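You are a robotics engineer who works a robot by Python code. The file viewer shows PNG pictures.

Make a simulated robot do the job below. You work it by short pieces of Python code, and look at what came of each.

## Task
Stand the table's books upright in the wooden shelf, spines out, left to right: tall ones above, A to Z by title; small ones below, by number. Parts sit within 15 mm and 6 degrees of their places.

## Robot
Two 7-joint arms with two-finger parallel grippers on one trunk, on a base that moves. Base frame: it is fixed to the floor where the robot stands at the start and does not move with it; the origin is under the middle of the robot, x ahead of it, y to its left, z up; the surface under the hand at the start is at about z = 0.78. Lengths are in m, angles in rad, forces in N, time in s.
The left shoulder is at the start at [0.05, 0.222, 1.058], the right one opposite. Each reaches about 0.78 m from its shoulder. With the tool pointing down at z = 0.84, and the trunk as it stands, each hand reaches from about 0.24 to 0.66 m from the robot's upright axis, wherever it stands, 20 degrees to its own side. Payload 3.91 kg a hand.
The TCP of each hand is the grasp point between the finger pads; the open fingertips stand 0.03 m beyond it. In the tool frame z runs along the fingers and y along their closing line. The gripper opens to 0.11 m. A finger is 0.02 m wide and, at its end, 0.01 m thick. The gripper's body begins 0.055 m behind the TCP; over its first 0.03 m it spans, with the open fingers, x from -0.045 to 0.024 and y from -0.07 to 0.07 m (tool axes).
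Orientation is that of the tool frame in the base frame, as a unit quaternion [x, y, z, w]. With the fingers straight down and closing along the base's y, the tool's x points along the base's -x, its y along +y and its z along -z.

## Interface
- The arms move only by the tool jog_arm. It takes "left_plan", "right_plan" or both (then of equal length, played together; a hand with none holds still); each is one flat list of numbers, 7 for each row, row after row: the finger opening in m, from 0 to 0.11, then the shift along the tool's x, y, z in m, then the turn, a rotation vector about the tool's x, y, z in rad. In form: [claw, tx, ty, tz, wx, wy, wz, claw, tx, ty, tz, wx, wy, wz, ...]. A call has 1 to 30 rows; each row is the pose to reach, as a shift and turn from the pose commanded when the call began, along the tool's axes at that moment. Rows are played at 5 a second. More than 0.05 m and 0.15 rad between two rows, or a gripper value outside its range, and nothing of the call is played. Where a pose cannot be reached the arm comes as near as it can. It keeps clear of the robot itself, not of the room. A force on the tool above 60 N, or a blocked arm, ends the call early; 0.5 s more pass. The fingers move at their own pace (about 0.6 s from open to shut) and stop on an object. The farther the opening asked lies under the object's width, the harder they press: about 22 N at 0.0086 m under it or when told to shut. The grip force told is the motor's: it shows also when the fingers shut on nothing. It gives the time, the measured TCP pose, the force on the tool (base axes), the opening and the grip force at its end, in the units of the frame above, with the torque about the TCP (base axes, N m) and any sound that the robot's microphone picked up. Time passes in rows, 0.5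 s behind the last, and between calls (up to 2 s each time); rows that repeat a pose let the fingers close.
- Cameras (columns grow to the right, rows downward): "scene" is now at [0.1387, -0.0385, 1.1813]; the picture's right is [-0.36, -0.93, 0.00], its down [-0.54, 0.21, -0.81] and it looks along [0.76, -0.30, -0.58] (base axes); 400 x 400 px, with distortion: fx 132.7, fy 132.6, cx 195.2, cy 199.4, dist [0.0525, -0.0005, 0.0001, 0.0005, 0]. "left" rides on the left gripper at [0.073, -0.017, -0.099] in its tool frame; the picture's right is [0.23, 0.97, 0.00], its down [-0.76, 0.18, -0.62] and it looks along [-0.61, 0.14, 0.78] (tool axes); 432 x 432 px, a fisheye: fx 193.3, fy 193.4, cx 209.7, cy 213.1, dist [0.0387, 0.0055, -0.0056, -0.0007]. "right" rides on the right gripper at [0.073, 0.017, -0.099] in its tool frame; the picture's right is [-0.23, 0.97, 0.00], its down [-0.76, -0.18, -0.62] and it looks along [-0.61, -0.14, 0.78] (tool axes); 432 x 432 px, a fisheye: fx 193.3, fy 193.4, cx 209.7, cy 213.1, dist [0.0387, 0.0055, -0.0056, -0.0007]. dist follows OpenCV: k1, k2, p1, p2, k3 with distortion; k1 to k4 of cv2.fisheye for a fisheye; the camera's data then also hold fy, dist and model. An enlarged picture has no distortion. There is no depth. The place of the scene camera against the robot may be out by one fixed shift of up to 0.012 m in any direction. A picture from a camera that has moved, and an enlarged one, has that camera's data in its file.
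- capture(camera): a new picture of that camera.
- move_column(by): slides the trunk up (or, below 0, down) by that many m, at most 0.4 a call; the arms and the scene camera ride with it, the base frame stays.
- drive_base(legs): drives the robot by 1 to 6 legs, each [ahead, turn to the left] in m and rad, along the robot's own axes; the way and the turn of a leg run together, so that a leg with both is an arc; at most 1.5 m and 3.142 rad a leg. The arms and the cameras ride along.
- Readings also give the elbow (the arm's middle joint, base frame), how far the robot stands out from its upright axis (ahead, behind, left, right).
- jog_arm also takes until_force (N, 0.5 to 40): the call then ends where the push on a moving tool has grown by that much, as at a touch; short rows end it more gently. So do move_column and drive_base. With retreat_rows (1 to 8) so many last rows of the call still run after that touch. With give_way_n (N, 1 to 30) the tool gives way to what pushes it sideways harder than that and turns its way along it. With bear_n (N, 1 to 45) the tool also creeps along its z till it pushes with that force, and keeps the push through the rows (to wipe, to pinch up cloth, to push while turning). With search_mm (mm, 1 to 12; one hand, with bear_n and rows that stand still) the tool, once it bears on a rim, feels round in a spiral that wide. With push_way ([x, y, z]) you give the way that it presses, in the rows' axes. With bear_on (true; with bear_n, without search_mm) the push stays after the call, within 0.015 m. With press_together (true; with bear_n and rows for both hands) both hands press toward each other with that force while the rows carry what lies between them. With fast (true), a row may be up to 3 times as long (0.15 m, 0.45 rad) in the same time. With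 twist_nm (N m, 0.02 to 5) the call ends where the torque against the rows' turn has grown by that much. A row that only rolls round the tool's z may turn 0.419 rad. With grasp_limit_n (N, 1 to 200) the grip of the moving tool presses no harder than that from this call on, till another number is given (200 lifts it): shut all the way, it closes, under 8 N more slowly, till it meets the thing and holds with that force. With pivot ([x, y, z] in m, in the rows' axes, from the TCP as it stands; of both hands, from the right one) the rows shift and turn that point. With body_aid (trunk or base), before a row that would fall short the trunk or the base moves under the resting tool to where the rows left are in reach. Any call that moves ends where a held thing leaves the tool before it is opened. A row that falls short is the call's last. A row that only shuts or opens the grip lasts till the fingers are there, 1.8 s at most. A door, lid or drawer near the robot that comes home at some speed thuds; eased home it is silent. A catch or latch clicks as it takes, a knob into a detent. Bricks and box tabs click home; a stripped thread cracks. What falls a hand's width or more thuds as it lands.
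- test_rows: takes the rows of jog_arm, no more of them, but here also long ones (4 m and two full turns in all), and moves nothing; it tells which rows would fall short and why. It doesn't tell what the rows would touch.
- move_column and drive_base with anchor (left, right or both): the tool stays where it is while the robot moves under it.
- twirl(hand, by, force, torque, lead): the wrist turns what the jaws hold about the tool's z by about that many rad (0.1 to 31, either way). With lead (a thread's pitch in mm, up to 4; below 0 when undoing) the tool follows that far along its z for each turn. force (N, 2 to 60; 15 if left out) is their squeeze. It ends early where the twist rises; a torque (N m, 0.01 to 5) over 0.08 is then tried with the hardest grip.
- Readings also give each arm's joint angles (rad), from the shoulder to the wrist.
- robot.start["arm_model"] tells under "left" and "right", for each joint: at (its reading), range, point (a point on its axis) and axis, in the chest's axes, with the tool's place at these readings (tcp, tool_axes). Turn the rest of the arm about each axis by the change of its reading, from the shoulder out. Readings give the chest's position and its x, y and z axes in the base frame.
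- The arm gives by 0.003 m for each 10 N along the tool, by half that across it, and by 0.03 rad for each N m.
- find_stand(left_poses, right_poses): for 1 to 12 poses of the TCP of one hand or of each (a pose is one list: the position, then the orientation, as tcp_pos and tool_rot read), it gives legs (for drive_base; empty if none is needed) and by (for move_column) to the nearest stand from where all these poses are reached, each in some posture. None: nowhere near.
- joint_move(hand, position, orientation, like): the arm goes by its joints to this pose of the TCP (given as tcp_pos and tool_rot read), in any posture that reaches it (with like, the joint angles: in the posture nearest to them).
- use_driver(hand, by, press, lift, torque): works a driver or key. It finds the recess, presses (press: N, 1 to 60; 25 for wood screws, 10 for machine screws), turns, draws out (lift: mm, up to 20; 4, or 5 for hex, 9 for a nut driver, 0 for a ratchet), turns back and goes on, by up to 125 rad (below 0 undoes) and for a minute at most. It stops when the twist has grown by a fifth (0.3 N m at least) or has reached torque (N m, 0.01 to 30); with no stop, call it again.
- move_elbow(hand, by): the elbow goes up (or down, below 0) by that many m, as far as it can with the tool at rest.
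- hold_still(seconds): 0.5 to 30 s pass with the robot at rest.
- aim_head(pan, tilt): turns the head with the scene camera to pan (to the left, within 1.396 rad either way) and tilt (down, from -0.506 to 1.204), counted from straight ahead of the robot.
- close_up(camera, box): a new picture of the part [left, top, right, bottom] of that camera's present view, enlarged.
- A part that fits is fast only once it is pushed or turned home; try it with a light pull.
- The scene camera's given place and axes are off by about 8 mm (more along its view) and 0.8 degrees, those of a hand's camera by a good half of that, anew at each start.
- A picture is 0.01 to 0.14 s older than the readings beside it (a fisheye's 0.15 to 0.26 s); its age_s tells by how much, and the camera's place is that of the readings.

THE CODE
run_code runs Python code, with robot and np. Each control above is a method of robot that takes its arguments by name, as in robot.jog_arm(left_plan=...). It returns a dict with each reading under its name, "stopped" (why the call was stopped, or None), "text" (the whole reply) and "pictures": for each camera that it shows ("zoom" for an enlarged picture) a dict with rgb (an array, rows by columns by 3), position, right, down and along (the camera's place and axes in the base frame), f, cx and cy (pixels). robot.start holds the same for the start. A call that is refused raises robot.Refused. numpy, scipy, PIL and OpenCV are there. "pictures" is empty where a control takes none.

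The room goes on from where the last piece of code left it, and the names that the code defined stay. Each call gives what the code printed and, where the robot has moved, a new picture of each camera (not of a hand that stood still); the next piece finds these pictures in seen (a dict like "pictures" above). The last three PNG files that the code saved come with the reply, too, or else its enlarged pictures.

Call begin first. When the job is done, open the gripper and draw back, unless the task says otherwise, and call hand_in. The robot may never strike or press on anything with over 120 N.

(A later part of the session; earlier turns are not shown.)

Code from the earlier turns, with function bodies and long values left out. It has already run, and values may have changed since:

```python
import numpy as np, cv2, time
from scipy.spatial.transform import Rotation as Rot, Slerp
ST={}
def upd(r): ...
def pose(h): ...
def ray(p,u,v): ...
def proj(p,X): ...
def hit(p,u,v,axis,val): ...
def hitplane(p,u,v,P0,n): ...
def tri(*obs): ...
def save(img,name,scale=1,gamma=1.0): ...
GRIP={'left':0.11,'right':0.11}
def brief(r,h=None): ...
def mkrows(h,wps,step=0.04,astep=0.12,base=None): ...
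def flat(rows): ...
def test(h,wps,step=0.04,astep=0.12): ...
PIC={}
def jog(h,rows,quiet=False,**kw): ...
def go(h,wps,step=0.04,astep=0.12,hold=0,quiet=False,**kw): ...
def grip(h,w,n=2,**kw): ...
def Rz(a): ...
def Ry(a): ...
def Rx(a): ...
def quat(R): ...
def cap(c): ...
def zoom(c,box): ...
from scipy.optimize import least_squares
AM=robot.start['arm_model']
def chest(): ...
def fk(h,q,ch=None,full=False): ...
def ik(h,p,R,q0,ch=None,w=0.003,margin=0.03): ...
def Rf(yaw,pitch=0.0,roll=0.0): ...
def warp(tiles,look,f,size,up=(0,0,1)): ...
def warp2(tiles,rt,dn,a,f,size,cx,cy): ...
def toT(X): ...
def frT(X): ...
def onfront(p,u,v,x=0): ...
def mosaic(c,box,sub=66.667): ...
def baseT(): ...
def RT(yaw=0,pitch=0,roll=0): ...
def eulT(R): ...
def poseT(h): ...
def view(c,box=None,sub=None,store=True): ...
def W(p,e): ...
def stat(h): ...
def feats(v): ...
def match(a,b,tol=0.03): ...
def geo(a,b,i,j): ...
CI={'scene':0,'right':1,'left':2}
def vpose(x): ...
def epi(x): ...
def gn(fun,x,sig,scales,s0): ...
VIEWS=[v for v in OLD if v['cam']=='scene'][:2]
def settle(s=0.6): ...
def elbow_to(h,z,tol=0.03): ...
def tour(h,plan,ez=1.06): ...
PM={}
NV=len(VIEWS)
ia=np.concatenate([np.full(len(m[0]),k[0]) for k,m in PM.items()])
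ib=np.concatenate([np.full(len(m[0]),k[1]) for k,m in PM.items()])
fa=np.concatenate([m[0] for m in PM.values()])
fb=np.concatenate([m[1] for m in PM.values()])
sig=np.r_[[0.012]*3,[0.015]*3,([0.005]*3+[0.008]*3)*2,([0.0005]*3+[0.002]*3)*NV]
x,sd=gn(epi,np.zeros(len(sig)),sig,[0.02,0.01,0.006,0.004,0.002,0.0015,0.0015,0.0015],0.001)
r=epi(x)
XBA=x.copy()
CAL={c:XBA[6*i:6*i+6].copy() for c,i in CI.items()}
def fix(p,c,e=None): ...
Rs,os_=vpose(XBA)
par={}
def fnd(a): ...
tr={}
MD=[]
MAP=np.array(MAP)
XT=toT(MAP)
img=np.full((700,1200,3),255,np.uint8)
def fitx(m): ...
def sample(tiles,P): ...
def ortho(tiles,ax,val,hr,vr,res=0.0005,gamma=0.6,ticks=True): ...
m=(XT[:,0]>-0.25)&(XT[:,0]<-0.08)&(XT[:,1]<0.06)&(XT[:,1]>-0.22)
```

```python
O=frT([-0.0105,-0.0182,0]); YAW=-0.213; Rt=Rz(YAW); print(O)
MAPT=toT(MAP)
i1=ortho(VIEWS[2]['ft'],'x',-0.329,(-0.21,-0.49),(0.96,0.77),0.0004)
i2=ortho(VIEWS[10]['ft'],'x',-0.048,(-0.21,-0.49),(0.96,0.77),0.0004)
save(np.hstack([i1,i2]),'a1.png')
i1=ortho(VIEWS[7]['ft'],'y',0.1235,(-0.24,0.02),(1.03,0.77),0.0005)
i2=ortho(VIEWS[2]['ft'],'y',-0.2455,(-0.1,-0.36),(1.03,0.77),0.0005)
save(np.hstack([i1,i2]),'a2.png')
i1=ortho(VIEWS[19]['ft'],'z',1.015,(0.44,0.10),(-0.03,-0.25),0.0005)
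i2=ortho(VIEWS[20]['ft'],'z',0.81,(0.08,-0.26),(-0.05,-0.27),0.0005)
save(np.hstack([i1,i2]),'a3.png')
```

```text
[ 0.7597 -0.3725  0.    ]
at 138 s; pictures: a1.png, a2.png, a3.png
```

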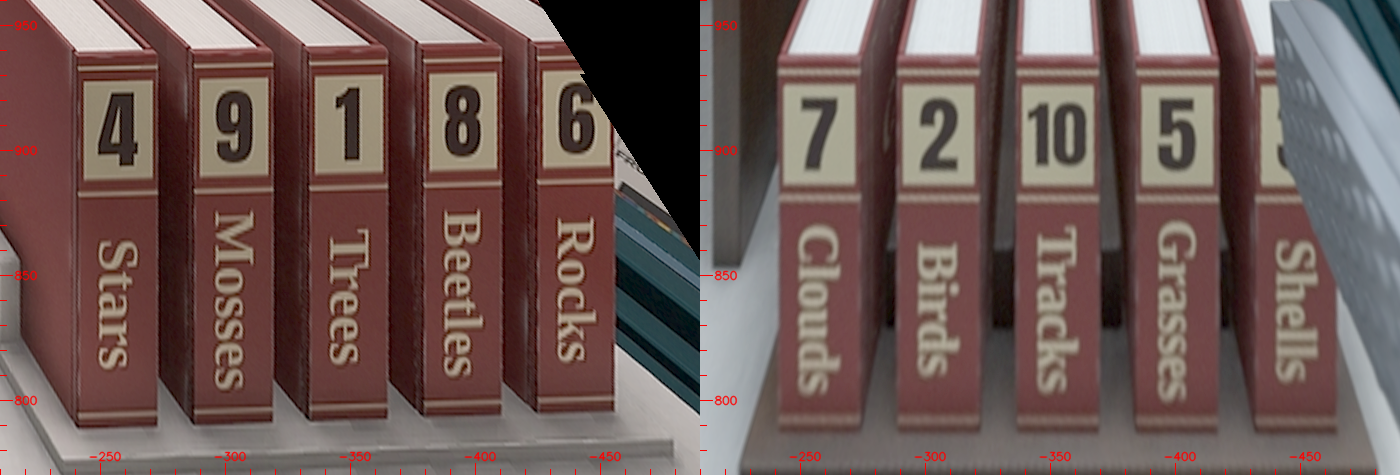

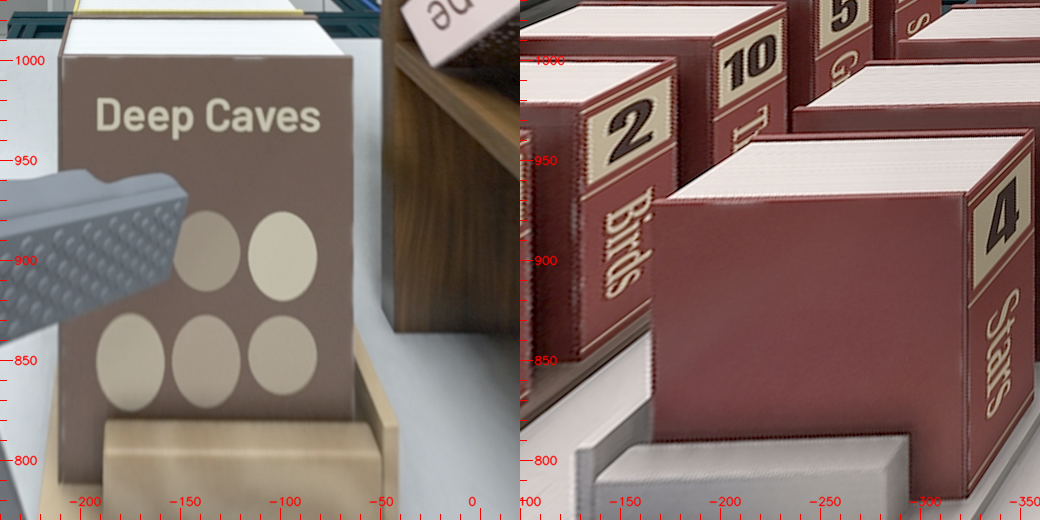

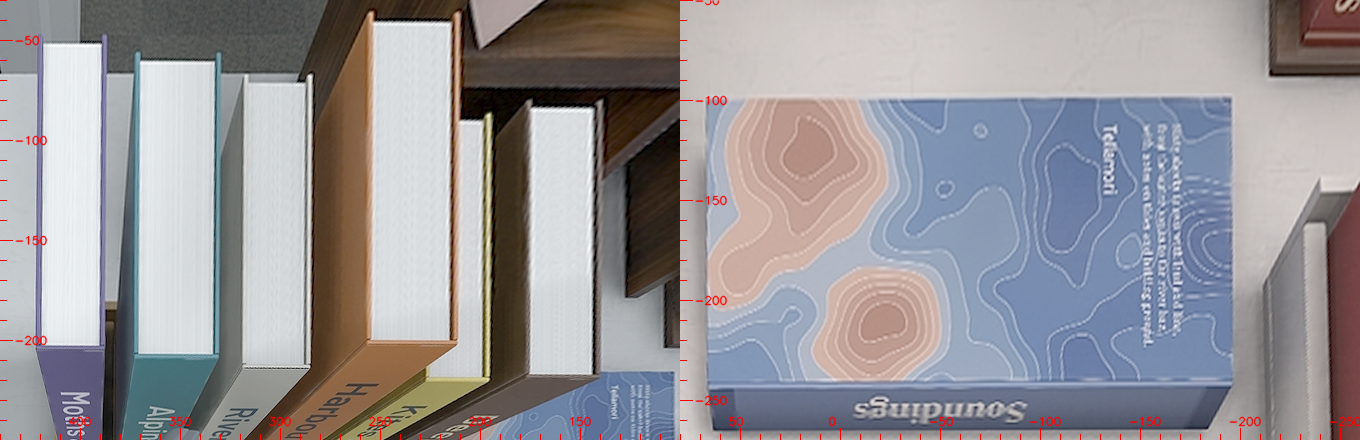

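```python
MDES=np.array([d for ds in MD for d in ds],np.float32); MIDX=np.array([i for i,ds in enumerate(MD) for d in ds])
def localize(v,mask=None):
    feats(v); S=v['des']@MDES.T; j=S.argmax(1); s=S.max(1); i=np.where(s>0.9)[0]; P=MAPT[MIDX[j[i]]]
    C=v['C']; c=CAL[v['cam']]; D=v['D'][i]@Rot.from_rotvec(C@c[3:]).as_matrix().T; o=v['o']+C@c[:3]
    if mask is not None: k=mask(P); P=P[k]; D=D[k]
    def f(x):
        X=frT(P@Rz(x[3]).T+x[:3])-o; X/=np.linalg.norm(X,axis=1)[:,None]; return (X-D).ravel()
    x=np.zeros(4)
    for sc in (0.01,0.003,0.001): x=least_squares(f,x,loss='cauchy',f_scale=sc).x
    e=np.linalg.norm(f(x).reshape(-1,3),axis=1); return x,int((e<0.002).sum()),len(e)
print('before',localize(VIEWS[20]),baseT())
r=upd(robot.drive_base(legs=[[0.09,0]])); brief(r); settle(); print(baseT())
v=view('scene',box=[45,95,370,310],store=False); print('after',localize(v))
save(ortho([fix(t,'scene') for t in v['tiles']],'x',0.003,(0.22,-0.22),(1.24,0.93),0.0005),'a1.png')
```

```text
before (array([-0.    ,  0.    , -0.0001, -0.    ]), 231, 1544) (array([-0.7619,  0.0234]), np.float64(-0.0026752026483947977))
t=139.0 stopped=None
  left p=[0.6921, 0.0914, 1.1985] q=[0.799, -0.092, 0.59, 0.067] F=[0.1, 0.0, 0.3] T=[0.01, 0.03, 0.02] w=0.1097 gf=0.0
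  right p=[0.5206, -0.7634, 1.1985] q=[0.802, -0.092, 0.587, 0.062] F=[-0.7, 0.5, 0.1] T=[0.02, -0.01, 0.0] w=0.1100 gf=0.0
(array([-0.6723,  0.0242]), np.float64(-0.0026752026483947977))
after (array([-0.0003,  0.    , -0.0001,  0.    ]), 216, 1547)
at 140 s; pictures: scene, right, left, a1.png
```

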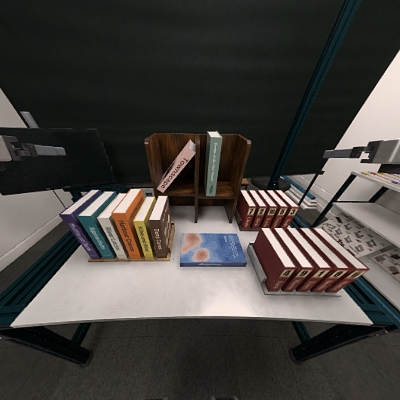

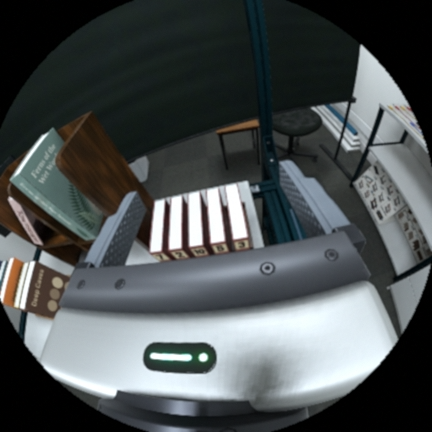

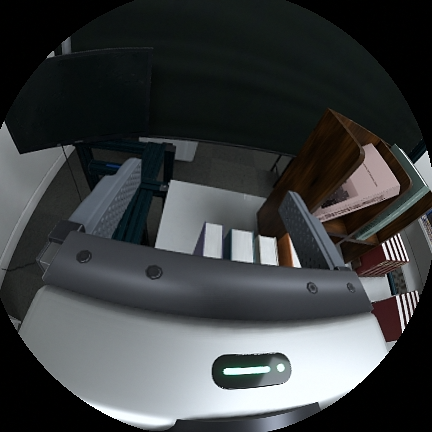

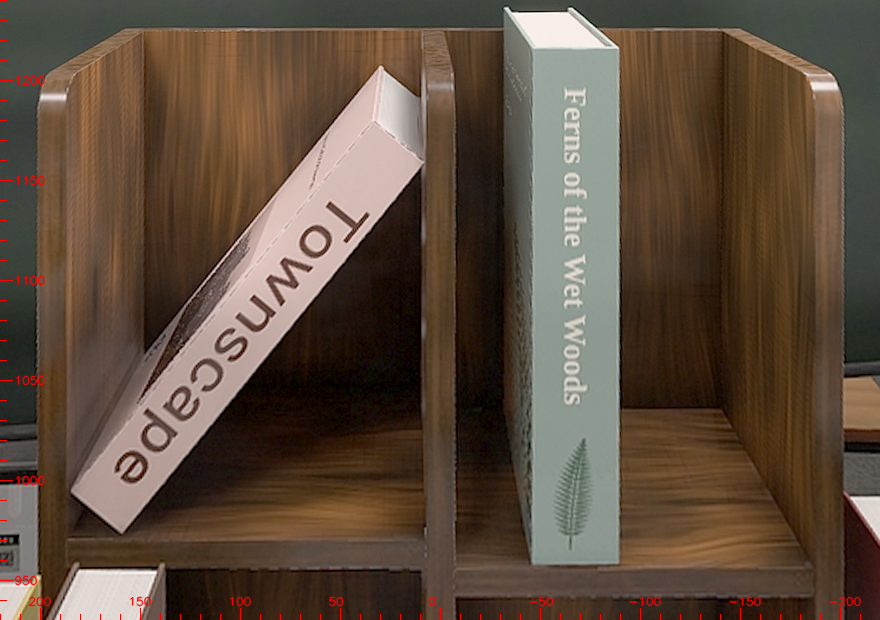

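```python
lib5=r'''
OBS={'table':([-0.395,-0.62,0.70],[0.35,0.62,0.78]),'shelf':([0,-0.2,0.78],[0.17,0.2,1.203]),
 'rackT':([-0.222,0.11,0.78],[-0.05,0.435,0.826]),'rackF':([-0.335,-0.475,0.78],[-0.16,-0.225,0.826]),'rackB':([-0.058,-0.475,0.78],[0.12,-0.225,0.826]),
 'M':([-0.212,0.387,0.78],[-0.06,0.420,1.026]),'A':([-0.212,0.331,0.78],[-0.06,0.373,1.02]),'R':([-0.212,0.282,0.78],[-0.06,0.317,1.012]),
 'H':([-0.212,0.227,0.78],[-0.06,0.269,1.033]),'K':([-0.212,0.176,0.78],[-0.06,0.211,0.999]),'D':([-0.212,0.123,0.78],[-0.06,0.163,1.004]),
 'S':([-0.241,-0.196,0.78],[-0.098,0.067,0.81])}
for n,y in zip([4,9,1,8,6],[-0.256,-0.304,-0.352,-0.400,-0.448]): OBS[n]=([-0.325,y-0.017,0.78],[-0.172,y+0.017,0.938])
for n,y in zip([7,2,10,5,3],[-0.258,-0.305,-0.353,-0.401,-0.448]): OBS[n]=([-0.048,y-0.017,0.78],[0.104,y+0.017,0.938])
def jac(h,q):
    m=AM[h]; R=np.eye(3); t=np.zeros(3); pts=[]; ax=[]
    for i in range(7):
        a=np.array(m['axis'][i]); a=a/np.linalg.norm(a); P=np.array(m['point'][i])
        pts.append(R@P+t); ax.append(R@a)
        Ri=Rot.from_rotvec(a*(q[i]-m['at'][i])).as_matrix(); t=t+R@(P-Ri@P); R=R@Ri
    c,C=chest(); p=R@np.array(m['tcp'])+t
    J=np.array([np.r_[C@np.cross(a,p-P),C@a] for a,P in zip(ax,pts)]).T
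    return c+C@p, C@R@np.array(m['tool_axes']).T, J, [c+C@x for x in pts]
def track(h,q,p,R):
    rg=np.array(AM[h]['range']); q=np.array(q,float)
    for it in range(12):
        a,B,J,pts=jac(h,q); e=np.r_[p-a,Rot.from_matrix(R@B.T).as_rotvec()]
        if np.linalg.norm(e)<3e-4: break
        dq=J.T@np.linalg.solve(J@J.T+1e-4*np.eye(6),e); dq*=min(1,0.2/np.abs(dq).max())
        q=np.clip(q+dq,rg[:,0]+0.01,rg[:,1]-0.01)
    return q,pts,np.linalg.norm(e)
def spheres(h,pts,p,R,w):
    S=[]
    for a in np.linspace(0.4,1,4): S.append((pts[1]+a*(pts[3]-pts[1]),0.06,'upper'))
    for a in np.linspace(0.15,0.85,6): S.append((pts[3]+a*(pts[5]-pts[3]),0.047,'fore'))
    S.append((pts[5],0.058,'wrist')); S.append((p+R@[0,0,-0.135],0.04,'flange'))
    S.append((p+R@[0.08,0.017 if h=='right' else -0.017,-0.11],0.026,'cam'))
    for x in (-0.045,0.024):
        for y in np.linspace(-0.06,0.06,7):
            for z in (-0.057,-0.105): S.append((p+R@[x,y,z],0.0,'body'))
    return S
def clear(S,skip=()):
    P=toT(np.array([s[0] for s in S])); rad=np.array([s[1] for s in S]); best=(9,None,None)
    for n,(lo,hi) in OBS.items():
        if n in skip: continue
        d=np.maximum(np.array(lo)-P,P-np.array(hi)); dd=np.linalg.norm(np.maximum(d,0),axis=1)+np.minimum(d.max(1),0)-rad
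        k=dd.argmin()
        if dd[k]<best[0]: best=(round(float(dd[k]),4),S[k][2],n)
    return best
def path(h,wps,v=0.03,w=0.1,base=None,ease=True):
    """list of (p,R) poses, eased between way points; wps are (pT, ypr) in the table frame"""
    pp,Rp=base if base is not None else pose(h); out=[]
    for wp in wps:
        p=frT(wp[0]) if wp[0] is not None else pp
        R=Rp if (len(wp)<2 or wp[1] is None) else (RT(*wp[1]) if np.ndim(wp[1])==1 else wp[1])
        rv=Rot.from_matrix(Rp.T@R).as_rotvec(); L=max(np.linalg.norm(p-pp)/v,np.linalg.norm(rv)/w)
        if ease and L>1.2:
            n=int(np.ceil(L+1)); s=np.ones(n); s[0]=s[-1]=0.5; a=np.cumsum(s)/s.sum()
        else:
            n=max(1,int(np.ceil(L-1e-6))); a=np.arange(1,n+1)/n
        out+=[(pp+x*(p-pp),Rp@Rot.from_rotvec(x*rv).as_matrix()) for x in a]; pp,Rp=p,R
    return out
def predict(h,ps,q=None,skip=()):
    q=np.array(ST[h+'_joint angles']) if q is None else q; best=(9,); worst=0; rg=np.array(AM[h]['range']); jm=(9,0)
    for p,R in ps:
        q,pts,e=track(h,q,p,R); worst=max(worst,e); c=clear(spheres(h,pts,p,R,GRIP[h]),skip)
        if c[0]<best[0]: best=c
        m=np.minimum(q-rg[:,0],rg[:,1]-q)
        if m.min()<jm[0]: jm=(round(float(m.min()),2),int(m.argmin())+1)
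    return dict(q=q.round(2),elb=toT(pts[3]).round(3),clear=best,err=round(float(worst),4),jm=jm)
def torows(h,ps,g=None,base=None):
    p0,R0=base if base is not None else pose(h); g=GRIP[h] if g is None else g
    return [[g]+list(R0.T@(p-p0))+list(Rot.from_matrix(R0.T@R).as_rotvec()) for p,R in ps]
class Stop(Exception): pass
def preview(h,wps,skip=(),**kw):
    ps=path(h,wps,**kw); pr=predict(h,ps,skip=skip); rows=torows(h,ps)
    if len(rows)>30: rows=[rows[i] for i in np.unique(np.round(np.linspace(0,len(rows)-1,30)).astype(int))]
    print(len(ps),pr,robot.test_rows(**{h+'_plan':flat(rows)})['text'][:260])
def mv(h,wps,v=0.03,w=0.1,g=None,hold=0,minclear=0.012,skip=(),check=True,ease=True,say=False,**kw):
    ps=path(h,wps,v,w,ease=ease)
    if check:
        pr=predict(h,ps,skip=skip)
        if pr['clear'][0]<minclear: raise Stop('clearance %s'%pr)
        rows=torows(h,ps,g)
        if len(rows)>30: rows=[rows[i] for i in np.unique(np.round(np.linspace(0,len(rows)-1,30)).astype(int))]
        t=robot.test_rows(**{h+'_plan':flat(rows)})['text']
        if 'every row' not in t: raise Stop(t+str(pr))
    ps=ps+[ps[-1]]*hold
    while ps:
        r=jog(h,torows(h,ps[:30],g),quiet=True,**kw); ps=ps[30:]
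        if r['stopped'] or 'out of reach' in r['text']: break
    if 'out of reach' in r['text'] or 'sound' in r['text'] or 'heard' in r['text']: brief(r,h)
    if r['stopped'] and 'until_force' not in kw: raise Stop(str(r['stopped']))
    if say: stat(h)
    return r
def fine(h,p,e,tol=0.0009,n=2,**kw):
    for i in range(n):
        a,B=pose(h); R=RT(*e) if np.ndim(e)==1 else e
        if np.linalg.norm(a-frT(p))<tol and np.linalg.norm(Rot.from_matrix(B.T@R).as_rotvec())<0.005: break
        mv(h,[(p,e)],check=False,hold=1,**kw)
def FT(h): return Rt.T@np.array(ST[h+'_force']),Rt.T@np.array(ST[h+'_ft_torque'])
def stat(h,tag=''):
    p,e=poseT(h); F,T=FT(h)
    print(tag,h[0],'p',p.round(4),'ypr',e.round(3),'F',F.round(1),'T',T.round(2),'w %.4f gf %.0f'%(ST[h+'_gripper_width'],ST[h+'_grasp_force']),'elb',toT(ST[h+'_elbow']).round(2))
def look(c,box=None,sub=None):
    return [fix(t,c) for t in (mosaic(c,box or ([110,110,290,260] if c=='scene' else [100,20,330,270]),sub or (80 if c=='scene' else 130)))]
'''
open('/workdir/lib5.py','w').write(lib5); exec(lib5)
print(ST['right_joint angles'])
preview('right',[([-0.15,-0.2,1.13],(0,0.1,0.2)),([-0.075,0.0961,1.0765],(0,0,0.682)),([0.022,0.0961,1.0765],None)],skip=('shelf',))
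preview('right',[([-0.15,-0.2,1.13],(0,0.1,0.2)),([-0.075,0.0961,1.0765],(0,0,0.682))])
```

```text
[1.199, 1.576, -0.946, 1.873, 1.127, -0.628, -2.602]
27 {'q': array([ 1.16, -0.19, -1.17,  0.83, -0.57, -0.92, -0.96]), 'elb': array([-0.355, -0.124,  1.073]), 'clear': (0.0193, 'wrist', 'D'), 'err': 0.0001, 'jm': (0.21, 2)} every row is in reach
22 {'q': array([ 1.  , -0.04, -1.21,  1.39, -0.57, -1.26, -1.12]), 'elb': array([-0.369, -0.169,  1.026]), 'clear': (0.0286, 'body', 'D'), 'err': 0.0001, 'jm': (0.25, 4)} every row is in reach
at 140 s; pictures: scene
```

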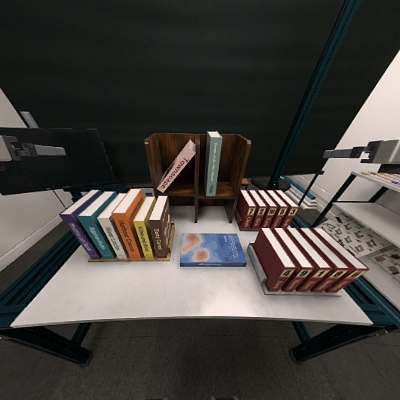

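```python
cT=np.array([0.0835,1.092])
mv('right',[([-0.15,-0.2,1.14],(0,0.1,0.2))],g=0.052,say=True); print(ST['right_joint angles'])
elbow_to('right',1.13)
print(predict('right',path('right',[([-0.055,*cT],(0,0,0.682))])))
mv('right',[([-0.055,*cT],(0,0,0.682))],say=True); print(ST['right_joint angles'])
fine('right',[-0.055,*cT],(0,0,0.682)); settle(); stat('right')
tl=look('right')
def draw(img,ax,hr,vr,pts,col=(0,255,0),closed=True):
    nv,nh=img.shape[:2]
    P=np.array([[(a-hr[0])/(hr[1]-hr[0])*nh,(b-vr[0])/(vr[1]-vr[0])*nv] for a,b in pts])
    cv2.polylines(img,[np.round(P*16).astype(np.int32)],closed,col,1,cv2.LINE_AA,4); return img
im=ortho(tl,'x',0.003,(0.2,-0.03),(1.22,0.98),0.0004)
draw(im,'x',(0.2,-0.03),(1.22,0.98),[(0.1845,0.9935),(0.159,0.9735),(0.008,1.1595),(0.033,1.1795)]); save(im,'a1.png')
```

```text
r p [-0.1524 -0.2007  1.138 ] ypr [0.003 0.1   0.201] F [-0.1 -0.1 -0.1] T [-0.01 -0.01  0.03] w 0.0519 gf 0 elb [-0.48 -0.45  1.1 ]
[1.031, 1.052, -1.047, 2.274, 0.028, -1.164, -1.632]
{'q': array([ 1.04, -0.02, -1.18,  1.37, -0.53, -1.21, -1.14]), 'elb': array([-0.362, -0.175,  1.037]), 'clear': (0.0439, 'wrist', 'D'), 'err': 0.0, 'jm': (0.26, 4)}
 r p [-0.0519  0.0836  1.0921] ypr [-0.006 -0.003  0.674] F [-0.6  0.4 -0.1] T [-0.01 -0.02 -0.01] w 0.0519 gf 0 elb [-0.36 -0.17  1.04]
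[1.044, -0.031, -1.168, 1.344, -0.536, -1.203, -1.145]
 r p [-0.0549  0.0821  1.0912] ypr [-0.003  0.     0.682] F [ 0.8 -0.7 -0.4] T [-0.01  0.03 -0.01] w 0.0519 gf 0 elb [-0.36 -0.18  1.03]
at 146 s; pictures: scene, right, a1.png
```

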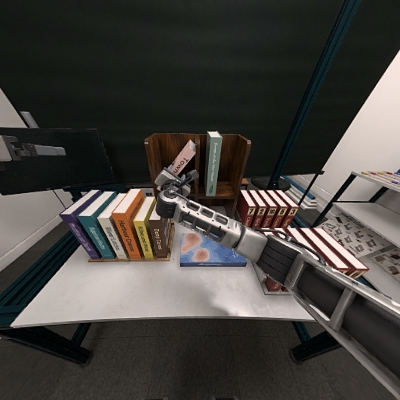

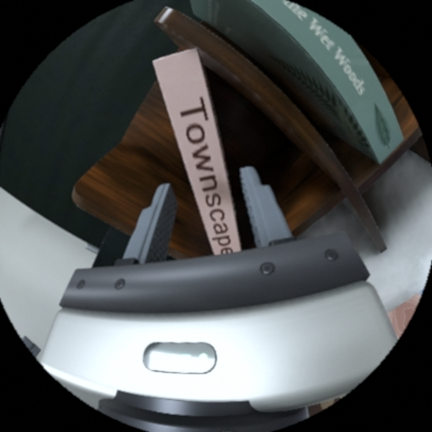

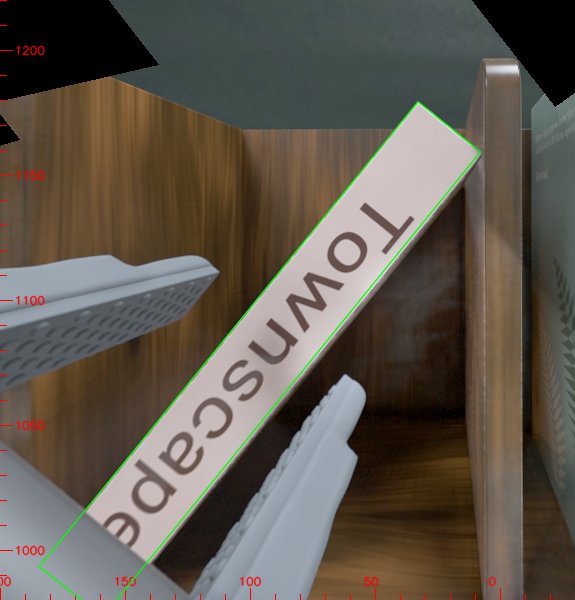

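```python
h='right'
r=mv(h,[([0.023,*cT],(0,0,0.682))],v=0.01,skip=('shelf',),until_force=5); print(r['stopped']); stat(h)
if r['stopped']: raise Stop('touch')
r=grip(h,0.0,n=3,quiet=True); stat(h,'closed')
def tcp_for(c,th,s=0.02): return [0.023,c[0]-s*np.sin(th),c[1]+s*np.cos(th)]
r=mv(h,[(tcp_for((0.096,1.0885),0.60),(0,0,0.60))],v=0.004,w=0.03,skip=('shelf',),hold=3); stat(h,'lifted')
settle(1.0); stat(h,'mean')
```

```text
None
 r p [0.0231 0.0838 1.092 ] ypr [-0.002 -0.     0.683] F [-0.4  0.3 -0.4] T [0.01 0.01 0.  ] w 0.0519 gf 0 elb [-0.35 -0.14  1.07]
closed r p [0.0232 0.0837 1.0918] ypr [-0.005  0.001  0.683] F [-0.4  0.2 -0.4] T [ 0.08 -0.   -0.01] w 0.0338 gf 22 elb [-0.35 -0.14  1.07]
lifted r p [0.024  0.0853 1.1054] ypr [0.003 0.001 0.601] F [-0.3 -0.5 -2. ] T [-0.05  0.09  0.01] w 0.0338 gf 22 elb [-0.35 -0.14  1.08]
mean r p [0.024  0.0853 1.1052] ypr [0.001 0.002 0.602] F [-0.1  0.7 -2.9] T [-0.02  0.09  0.01] w 0.0338 gf 22 elb [-0.35 -0.14  1.08]
at 154 s; pictures: scene, right
```

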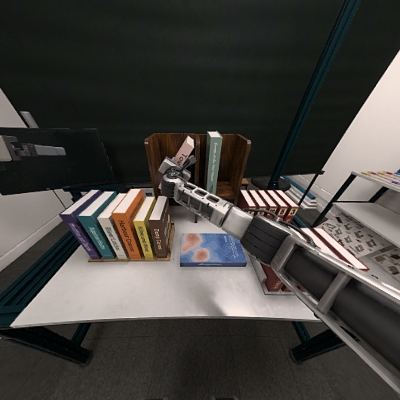

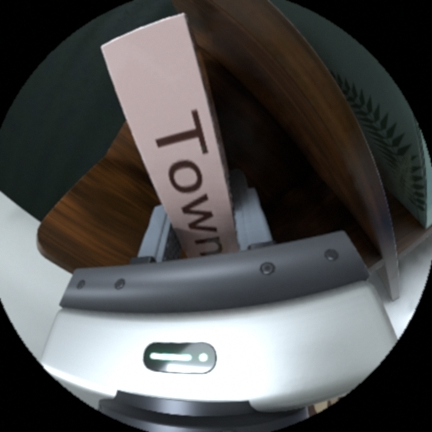

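```python
mv(h,[(tcp_for((0.093,1.102),0.35),(0,0,0.35)),(tcp_for((0.08,1.107),0),(0,0,0))],v=0.01,w=0.06,skip=('shelf',),say=True)
mv(h,[([0.0,0.06,1.127],(0,0,0)),([-0.15,0.06,1.127],None)],v=0.02,skip=('shelf',),say=True)
mv(h,[([-0.15,-0.160,1.112],(0,0,0))],v=0.025,say=True)
settle(); 
tl=look('right',[100,0,330,270])
p,e=poseT(h)
im=ortho(tl,'x',p[0]-0.02,(-0.10,-0.22),(1.24,1.10),0.0003); 
ts=look('scene',[170,110,300,250])
im2=ortho(ts,'y',p[1]+0.017,(0.04,-0.22),(1.24,0.94),0.0006)
save(im,'a1.png'); save(im2,'a2.png')
```

```text
r p [0.0209 0.08   1.1275] ypr [ 0.003  0.001 -0.003] F [-0.3 -0.3 -1.7] T [-0.02  0.13  0.  ] w 0.0338 gf 23 elb [-0.34 -0.15  1.11]
 r p [-0.1493  0.0604  1.1259] ypr [-0.001 -0.    -0.001] F [ 0.2  0.5 -2.5] T [-0.01  0.08  0.  ] w 0.0338 gf 22 elb [-0.35 -0.22  1.07]
 r p [-0.1528 -0.1593  1.1117] ypr [ 0.005  0.001 -0.002] F [-0.2 -0.5 -2.2] T [-0.    0.1  -0.04] w 0.0338 gf 22 elb [-0.45 -0.43  1.08]
at 163 s; pictures: scene, right, a1.png, a2.png
```

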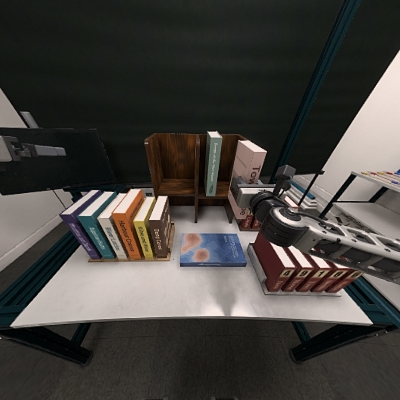

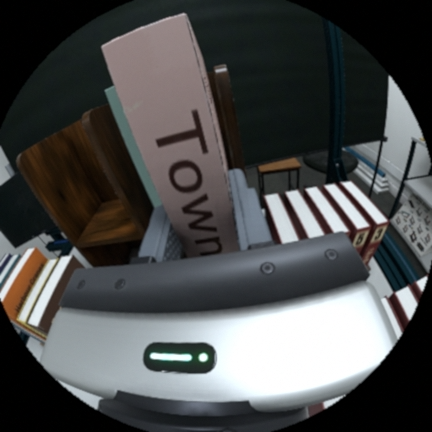

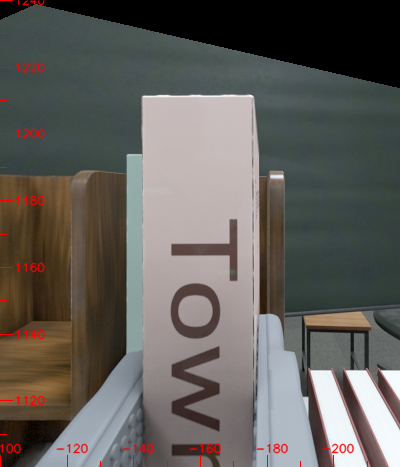

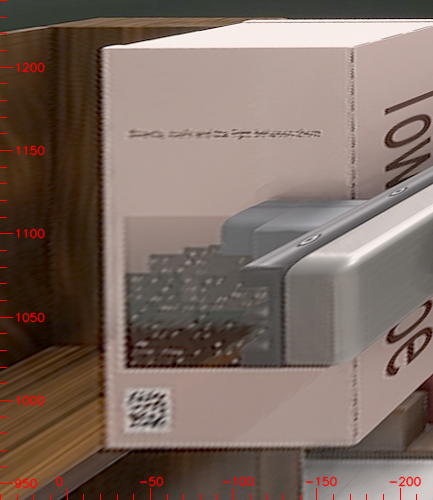

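```python
fine(h,[-0.148,-0.163,1.107],(0,0,0)); stat(h)
r=mv(h,[([-0.034,-0.163,1.107],(0,0,0))],v=0.01,until_force=3,skip=('shelf',)); print(r['stopped']); stat(h)
if r['stopped']: raise Stop('touch')
r=mv(h,[([-0.034,-0.1665,1.103],(0,0,0))],v=0.003,check=False,hold=2); stat(h)
for z in (1.1005,1.099,1.098):
    r=mv(h,[([-0.034,-0.1665,z],(0,0,0))],v=0.003,check=False,hold=4); stat(h)
    if FT(h)[0][2]>-0.8: break
```

```text
r p [-0.1477 -0.1638  1.1065] ypr [ 0.003  0.001 -0.003] F [ 0.2  0.1 -2. ] T [-0.    0.11  0.01] w 0.0338 gf 22 elb [-0.46 -0.42  1.09]
None
 r p [-0.0319 -0.1639  1.1069] ypr [-0.001  0.001 -0.002] F [-0.  -0.3 -2.1] T [-0.01  0.1  -0.01] w 0.0338 gf 22 elb [-0.41 -0.38  1.09]
 r p [-0.0359 -0.1677  1.103 ] ypr [ 0.002  0.001 -0.002] F [-0.5 -0.2 -2.1] T [0.02 0.15 0.  ] w 0.0338 gf 22 elb [-0.41 -0.39  1.09]
 r p [-0.034  -0.1665  1.1012] ypr [-0.007 -0.003  0.007] F [ 0.2 -0.9 -2.5] T [-0.    0.11  0.  ] w 0.0338 gf 22 elb [-0.41 -0.38  1.08]
 r p [-0.0328 -0.1652  1.0982] ypr [ 0.    -0.    -0.003] F [ 0.  0. -3.] T [ 0.    0.09 -0.01] w 0.0338 gf 22 elb [-0.41 -0.39  1.09]
 r p [-0.0347 -0.1671  1.0986] ypr [ 0.001 -0.001  0.   ] F [ 0.6  0.  -0.4] T [0.1  0.06 0.02] w 0.0338 gf 22 elb [-0.41 -0.39  1.09]
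at 175 s; pictures: scene, right
```

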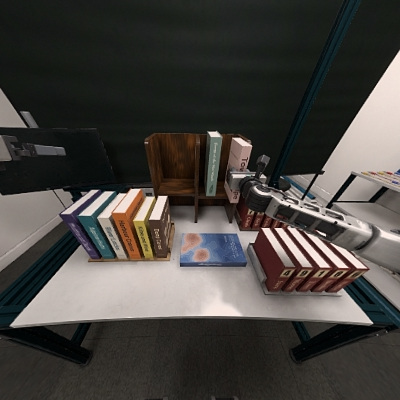

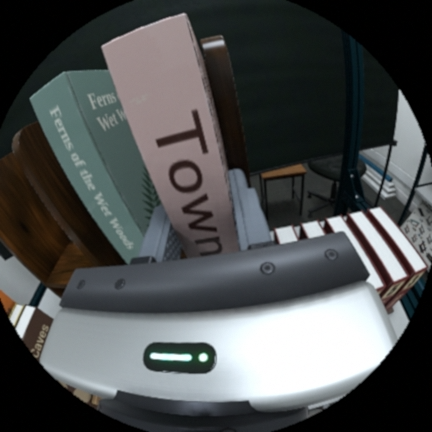

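```python
lib6=r'''
EST={}
def meas(h): return np.array(ST[h+'_tcp_pos'],float), Rot.from_quat(ST[h+'_tool_rot']).as_matrix()
def pose(h):
    if h not in EST: p,R=meas(h); EST[h]=[p,R,1]
    return EST[h][0].copy(),EST[h][1].copy()
def fuse(h,force_ok=True):
    p,R,n=EST[h]; a,B=meas(h); dp=a-p; dr=Rot.from_matrix(R.T@B).as_rotvec()
    if np.linalg.norm(ST[h+'_force'])>5.0 and np.linalg.norm(dp)<0.008: return
    if np.linalg.norm(dp)>0.0045 or np.linalg.norm(dr)>0.02:
        print('  filter reset',h,(dp@Rt).round(4),dr.round(3)); EST[h]=[a,B,1]; return
    n=min(n+1,7); EST[h]=[p+dp/n,R@Rot.from_rotvec(dr/n).as_matrix(),n]
def jog(h,rows,quiet=False,**kw):
    p0,R0=pose(h)
    r=robot.jog_arm(**{h+'_plan':flat(rows)},**kw); upd(r); GRIP[h]=rows[-1][0]; PIC.update(r['pictures'])
    if r['stopped'] or 'out of reach' in r['text'] or any(k in kw for k in ('bear_n','give_way_n','pivot','body_aid')): EST.pop(h,None)
    else:
        EST[h][0]=p0+R0@np.array(rows[-1][1:4]); EST[h][1]=R0@Rot.from_rotvec(rows[-1][4:7]).as_matrix(); fuse(h)
    if not quiet or r['stopped']: brief(r,h)
    else:
        known=('time_s','left_','right_','trunk travel','robot x','stands out','chest ','head pan','at ','left joints allow','right joints allow')
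        ex=[l for l in r['text'].split('\n') if not l.startswith(known) and 'mean' not in l]
        if ex: print('  >>',' | '.join(ex))
    return r
def column(by):
    r=upd(robot.move_column(by=float(by))); EST.clear(); settle()
    if r['stopped']: raise Stop(str(r['stopped']))
def drive(legs):
    r=upd(robot.drive_base(legs=[[float(a),float(b)] for a,b in legs])); EST.clear(); settle()
    if r['stopped']: raise Stop(str(r['stopped']))
    print('base',baseT())
def elbow_to(h,z,tol=0.02):
    d=z-ST[h+'_elbow'][2]
    if abs(d)>tol:
        upd(robot.move_elbow(hand=h,by=float(d)))
        if h in EST: EST[h][2]=min(EST[h][2],2); fuse(h)
'''
open('/workdir/lib6.py','w').write(lib6); exec(lib6)
r=grip(h,0.06,n=2,quiet=True); stat(h,'open')
p,e=poseT(h)
mv(h,[([-0.11,p[1],p[2]],(0,0,0))],v=0.02,skip=('shelf',)); stat(h)
mv(h,[([-0.11,-0.1665,1.02],(0,0.3,0))],g=0.0,hold=2); stat(h); settle()
tl=look('right',[100,0,330,270])
save(ortho(tl,'x',-0.054,(-0.08,-0.24),(1.12,0.94),0.0003),'a1.png')
```

```text
open r p [-0.0347 -0.167   1.0981] ypr [0.003 0.003 0.   ] F [-0.6  0.6  0.2] T [-0.01  0.02  0.02] w 0.0598 gf 0 elb [-0.41 -0.39  1.09]
 r p [-0.1106 -0.1672  1.0985] ypr [ 0.  0. -0.] F [ 0.2 -0.8 -0.4] T [-0.01 -0.02  0.  ] w 0.0598 gf 0 elb [-0.45 -0.42  1.08]
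 r p [-0.1097 -0.1663  1.02  ] ypr [-0.001  0.3    0.001] F [-0.   0.2  0.9] T [-0.02 -0.02  0.  ] w 0.0000 gf 17 elb [-0.44 -0.41  1.08]
at 179 s; pictures: scene, right, a1.png
```

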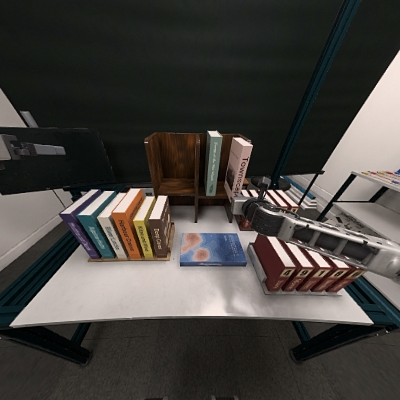

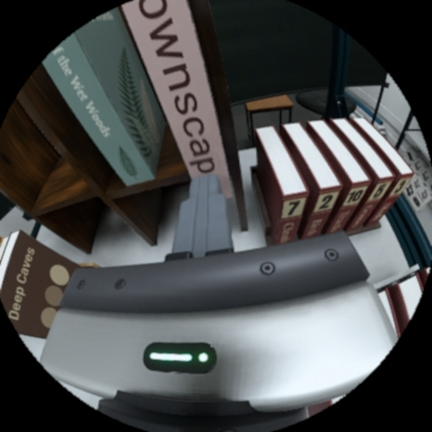

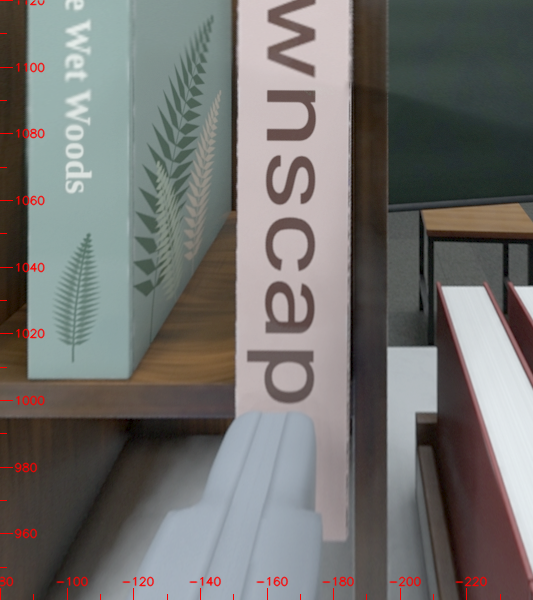

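```python
r=mv(h,[([-0.055,-0.1675,1.015],(0,0.3,0))],v=0.005,until_force=8,skip=('shelf',)); stat(h,'mid')
r=mv(h,[([-0.028,-0.1675,1.015],(0,0.3,0))],v=0.005,until_force=8,skip=('shelf',)); stat(h,'end')
mv(h,[([-0.12,-0.1675,1.06],(0,0.2,0))],skip=('shelf',),hold=2); settle(0.5)
tl=look('right',[100,0,330,270]); ts=look('scene',[135,115,265,210])
a=ortho(tl,'x',0.003,(-0.03,-0.22),(1.23,0.93),0.0005); b=ortho(ts,'z',1.1985,(-0.03,-0.22),(0.22,-0.08),0.0005)
save(np.hstack([a,b]),'a1.png')
```

```text
mid r p [-0.0551 -0.1675  1.0152] ypr [0.001 0.299 0.   ] F [-1.8  0.4  1.7] T [ 0.01 -0.03 -0.04] w 0.0000 gf 17 elb [-0.42 -0.39  1.08]
end r p [-0.0279 -0.1676  1.0148] ypr [0.  0.3 0. ] F [-0.2  0.1  0.1] T [-0.01  0.03  0.02] w 0.0000 gf 18 elb [-0.41 -0.38  1.08]
at 186 s; pictures: scene, right, a1.png
```

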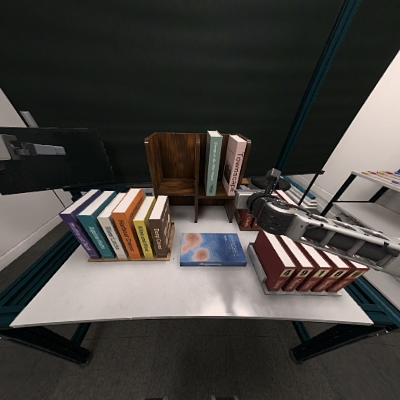

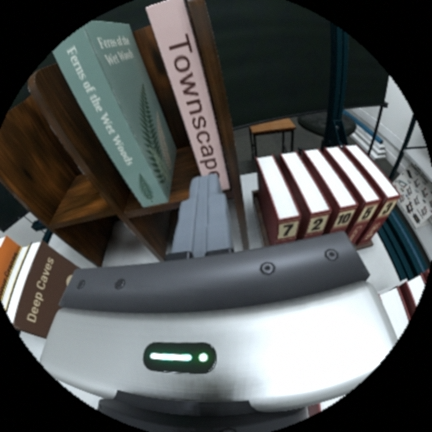

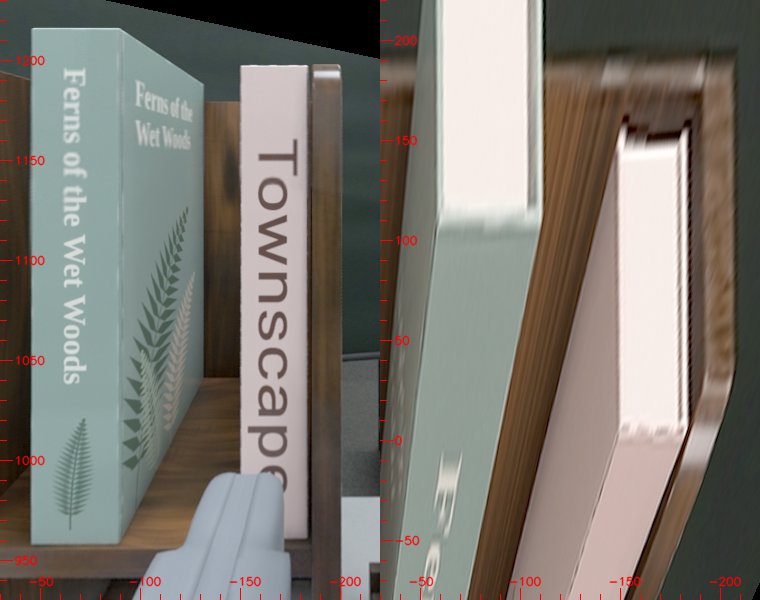

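```python
mv('right',[([-0.17,-0.40,1.17],(0,0.3,0))],say=True)
h='left'
seq=[([-0.24,0.38,1.14],(0,0.2,0)),([-0.28,0.352,1.10],(0,0,0)),([-0.28,0.352,0.948],None),([-0.215,0.352,0.948],None),([-0.215,0.352,1.21],None),([-0.2,0.16,1.21],None),([-0.034,0.16,1.21],None),([-0.034,0.16,1.135],None),([-0.09,0.16,1.135],None),([-0.07,0.16,1.06],(0,0.6,0))]
def chain(h,seq,skip=('shelf',)):
    q=np.array(ST[h+'_joint angles']); b=pose(h)
    for wp in seq:
        ps=path(h,[wp],base=b); pr=predict(h,ps,q=q,skip=skip); q=pr['q']; b=ps[-1]; print(np.round(wp[0],3),pr)
print(ST['left_joint angles'])
chain(h,seq)
save(ortho(VIEWS[2]['ft'],'x',-0.2115,(0.44,0.10),(1.05,0.9),0.0003),'a1.png')
m=(abs(MAPT[:,0]+0.212)<0.01)&(MAPT[:,1]>0.11)&(MAPT[:,2]>0.8); print(np.polyfit(MAPT[m,1],MAPT[m,0],1))
```

```text
r p [-0.17   -0.3999  1.1699] ypr [-0.     0.299 -0.   ] F [ 1.3 -0.1  0.4] T [ 0.06 -0.02 -0.03] w 0.0000 gf 17 elb [-0.62 -0.5   1.19]
[1.222, 1.585, -0.953, 2.016, 1.004, -0.691, -2.44]
[-0.24  0.38  1.14] {'q': array([ 1.19,  1.8 , -1.23,  2.45,  0.24, -0.66, -1.68]), 'elb': array([-0.665,  0.541,  1.203]), 'clear': (0.1224, 'body', 'M'), 'err': 0.0002, 'jm': (0.06, 4)}
[-0.28   0.352  1.1  ] {'q': array([ 1.2 ,  1.81, -1.67,  2.5 , -0.62, -0.87, -1.16]), 'elb': array([-0.669,  0.541,  1.195]), 'clear': (0.1221, 'body', 'M'), 'err': 0.0903, 'jm': (0.01, 4)}
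[-0.28   0.352  0.948] {'q': array([ 0.98,  1.44, -1.99,  2.23, -1.12, -1.22, -0.84]), 'elb': array([-0.578,  0.539,  1.139]), 'clear': (0.123, 'body', 'table'), 'err': 0.0678, 'jm': (0.01, 4)}
[-0.215  0.352  0.948] {'q': array([ 1.06,  1.32, -1.92,  2.07, -0.99, -1.11, -0.85]), 'elb': array([-0.544,  0.53 ,  1.128]), 'clear': (0.06, 'body', 'R'), 'err': 0.0, 'jm': (0.31, 4)}
[-0.215  0.352  1.21 ] {'q': array([ 1.57,  1.63, -1.43,  2.43,  0.2 , -0.81, -1.7 ]), 'elb': array([-0.618,  0.545,  1.181]), 'clear': (0.06, 'body', 'R'), 'err': 0.0, 'jm': (0.08, 4)}
[-0.2   0.16  1.21] {'q': array([ 1.6 ,  0.81, -1.46,  2.4 ,  0.11, -1.6 , -1.65]), 'elb': array([-0.401,  0.447,  1.186]), 'clear': (0.1396, 'body', 'H'), 'err': 0.0, 'jm': (0.03, 4)}
[-0.034  0.16   1.21 ] {'q': array([ 1.58,  0.64, -1.48,  1.74,  0.07, -1.11, -1.67]), 'elb': array([-0.37 ,  0.408,  1.183]), 'clear': (0.1306, 'fore', 'H'), 'err': 0.0003, 'jm': (0.16, 4)}
[-0.034  0.16   1.135] {'q': array([ 1.44,  0.64, -1.54,  1.74, -0.13, -1.1 , -1.54]), 'elb': array([-0.372,  0.408,  1.145]), 'clear': (0.0574, 'body', 'H'), 'err': 0.0, 'jm': (0.77, 4)}
[-0.09   0.16   1.135] {'q': array([ 1.42,  0.72, -1.54,  1.98, -0.14, -1.26, -1.55]), 'elb': array([-0.387,  0.428,  1.144]), 'clear': (0.0574, 'body', 'H'), 'err': 0.0003, 'jm': (0.53, 4)}
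[-0.07  0.16  1.06] {'q': array([ 1.5 ,  0.65, -1.51,  1.76,  0.61, -1.21, -1.86]), 'elb': array([-0.372,  0.41 ,  1.161]), 'clear': (0.0231, 'body', 'H'), 'err': 0.0, 'jm': (0.54, 4)}
[ 0.0079 -0.2142]
at 189 s; pictures: scene, right, a1.png
```

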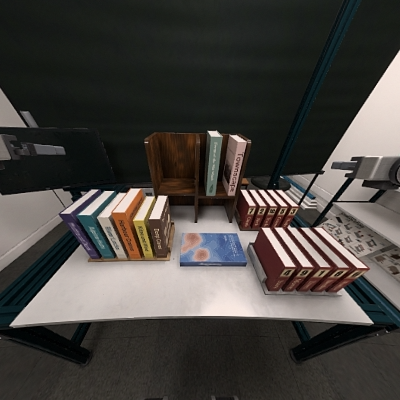

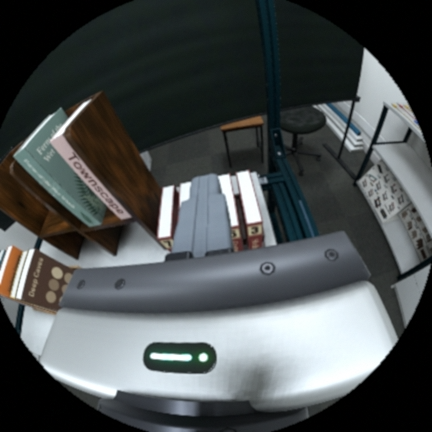

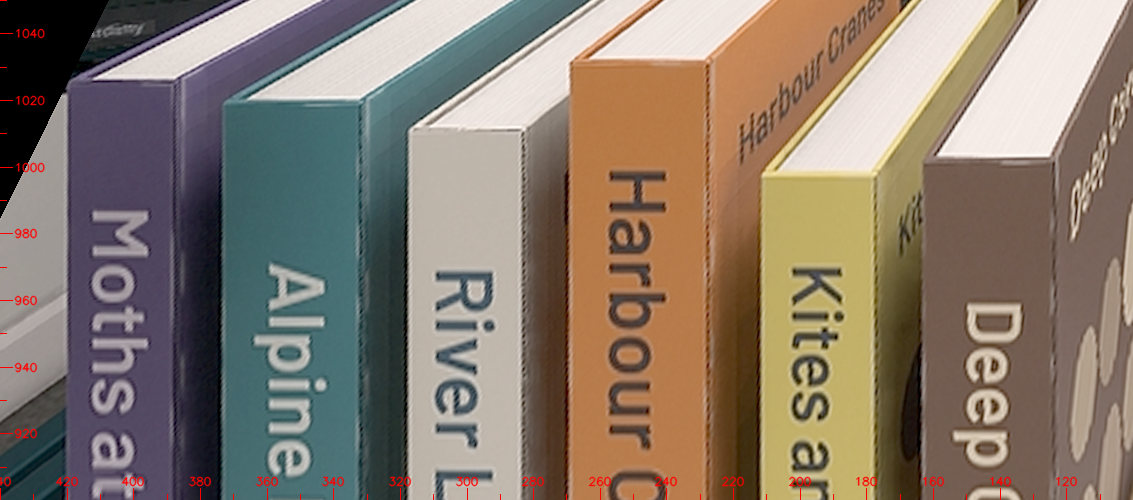

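```python
drive([[-0.055,0]])
elbow_to('left',1.10); elbow_to('right',1.12); print(ST['left_joint angles'],ST['right_joint angles'])
TALL={'M':(0.4034,0.033,1.026),'A':(0.3524,0.042,1.020),'R':(0.300,0.035,1.012),'H':(0.2483,0.042,1.033),'K':(0.1945,0.0345,0.999),'D':(0.1435,0.040,1.004)}
def spx(y): return -0.2142+0.0079*y
RY=-0.008
y,t,top=TALL['A']; ZG=0.948
seq=[([-0.27,0.38,1.10],(0,0.1,0)),([-0.27,y,ZG],(RY,0,0)),([spx(y)-0.04,y,ZG],None)]
chain(h,seq)
mv(h,seq[:2],g=t+0.004); stat(h); mv(h,seq[2:],v=0.01); fine(h,seq[2][0],(RY,0,0)); settle(); fuse(h); stat(h)
tl=look(h,[110,40,300,270],sub=110)
hr=(y+0.06,y-0.06); vr=(1.04,0.92)
im=ortho(tl,'x',spx(y),hr,vr,0.0002); draw(im,'x',hr,vr,[(y-t/2,0.9),(y-t/2,top),(y+t/2,top),(y+t/2,0.9)],closed=False)
p,e=poseT(h); hr2=(y+0.06,y-0.06); vr2=(-0.18,-0.30)
im2=ortho(tl,'z',p[2]+0.01,hr2,vr2,0.0002)
save(np.hstack([im,im2]),'a1.png')
```

```text
base (array([-0.7272,  0.0239]), np.float64(-0.0026752026483947977))
[1.175, 1.58, -0.883, 2.009, 1.023, -0.709, -2.457] [2.62, 1.639, -2.386, 2.037, 0.939, -0.681, -2.443]
[-0.27  0.38  1.1 ] {'q': array([ 1.07,  1.69, -1.33,  2.36, -0.26, -0.7 , -1.34]), 'elb': array([-0.687,  0.544,  1.185]), 'clear': (0.1236, 'body', 'M'), 'err': 0.0, 'jm': (0.15, 4)}
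[-0.27   0.352  0.948] {'q': array([ 0.81,  1.35, -1.63,  2.08, -1.  , -1.04, -0.89]), 'elb': array([-0.614,  0.532,  1.114]), 'clear': (0.114, 'body', 'M'), 'err': 0.0001, 'jm': (0.16, 4)}
[-0.251  0.352  0.948] {'q': array([ 0.84,  1.31, -1.61,  2.03, -0.97, -1.  , -0.89]), 'elb': array([-0.605,  0.529,  1.109]), 'clear': (0.0959, 'body', 'M'), 'err': 0.0, 'jm': (0.48, 4)}
  filter reset left [-0.0042  0.0016 -0.0026] [-0.004 -0.005 -0.002]
 l p [-0.2742  0.354   0.9454] ypr [-0.012  0.005 -0.002] F [-0.2 -0.5  0.2] T [0.01 0.   0.01] w 0.0456 gf 0 elb [-0.62  0.53  1.11]
 l p [-0.2508  0.3522  0.948 ] ypr [-0.005 -0.001 -0.001] F [-0.6  0.2 -0.2] T [-0.01 -0.01  0.  ] w 0.0456 gf 0 elb [-0.6   0.53  1.11]
at 202 s; pictures: scene, right, left, a1.png
```

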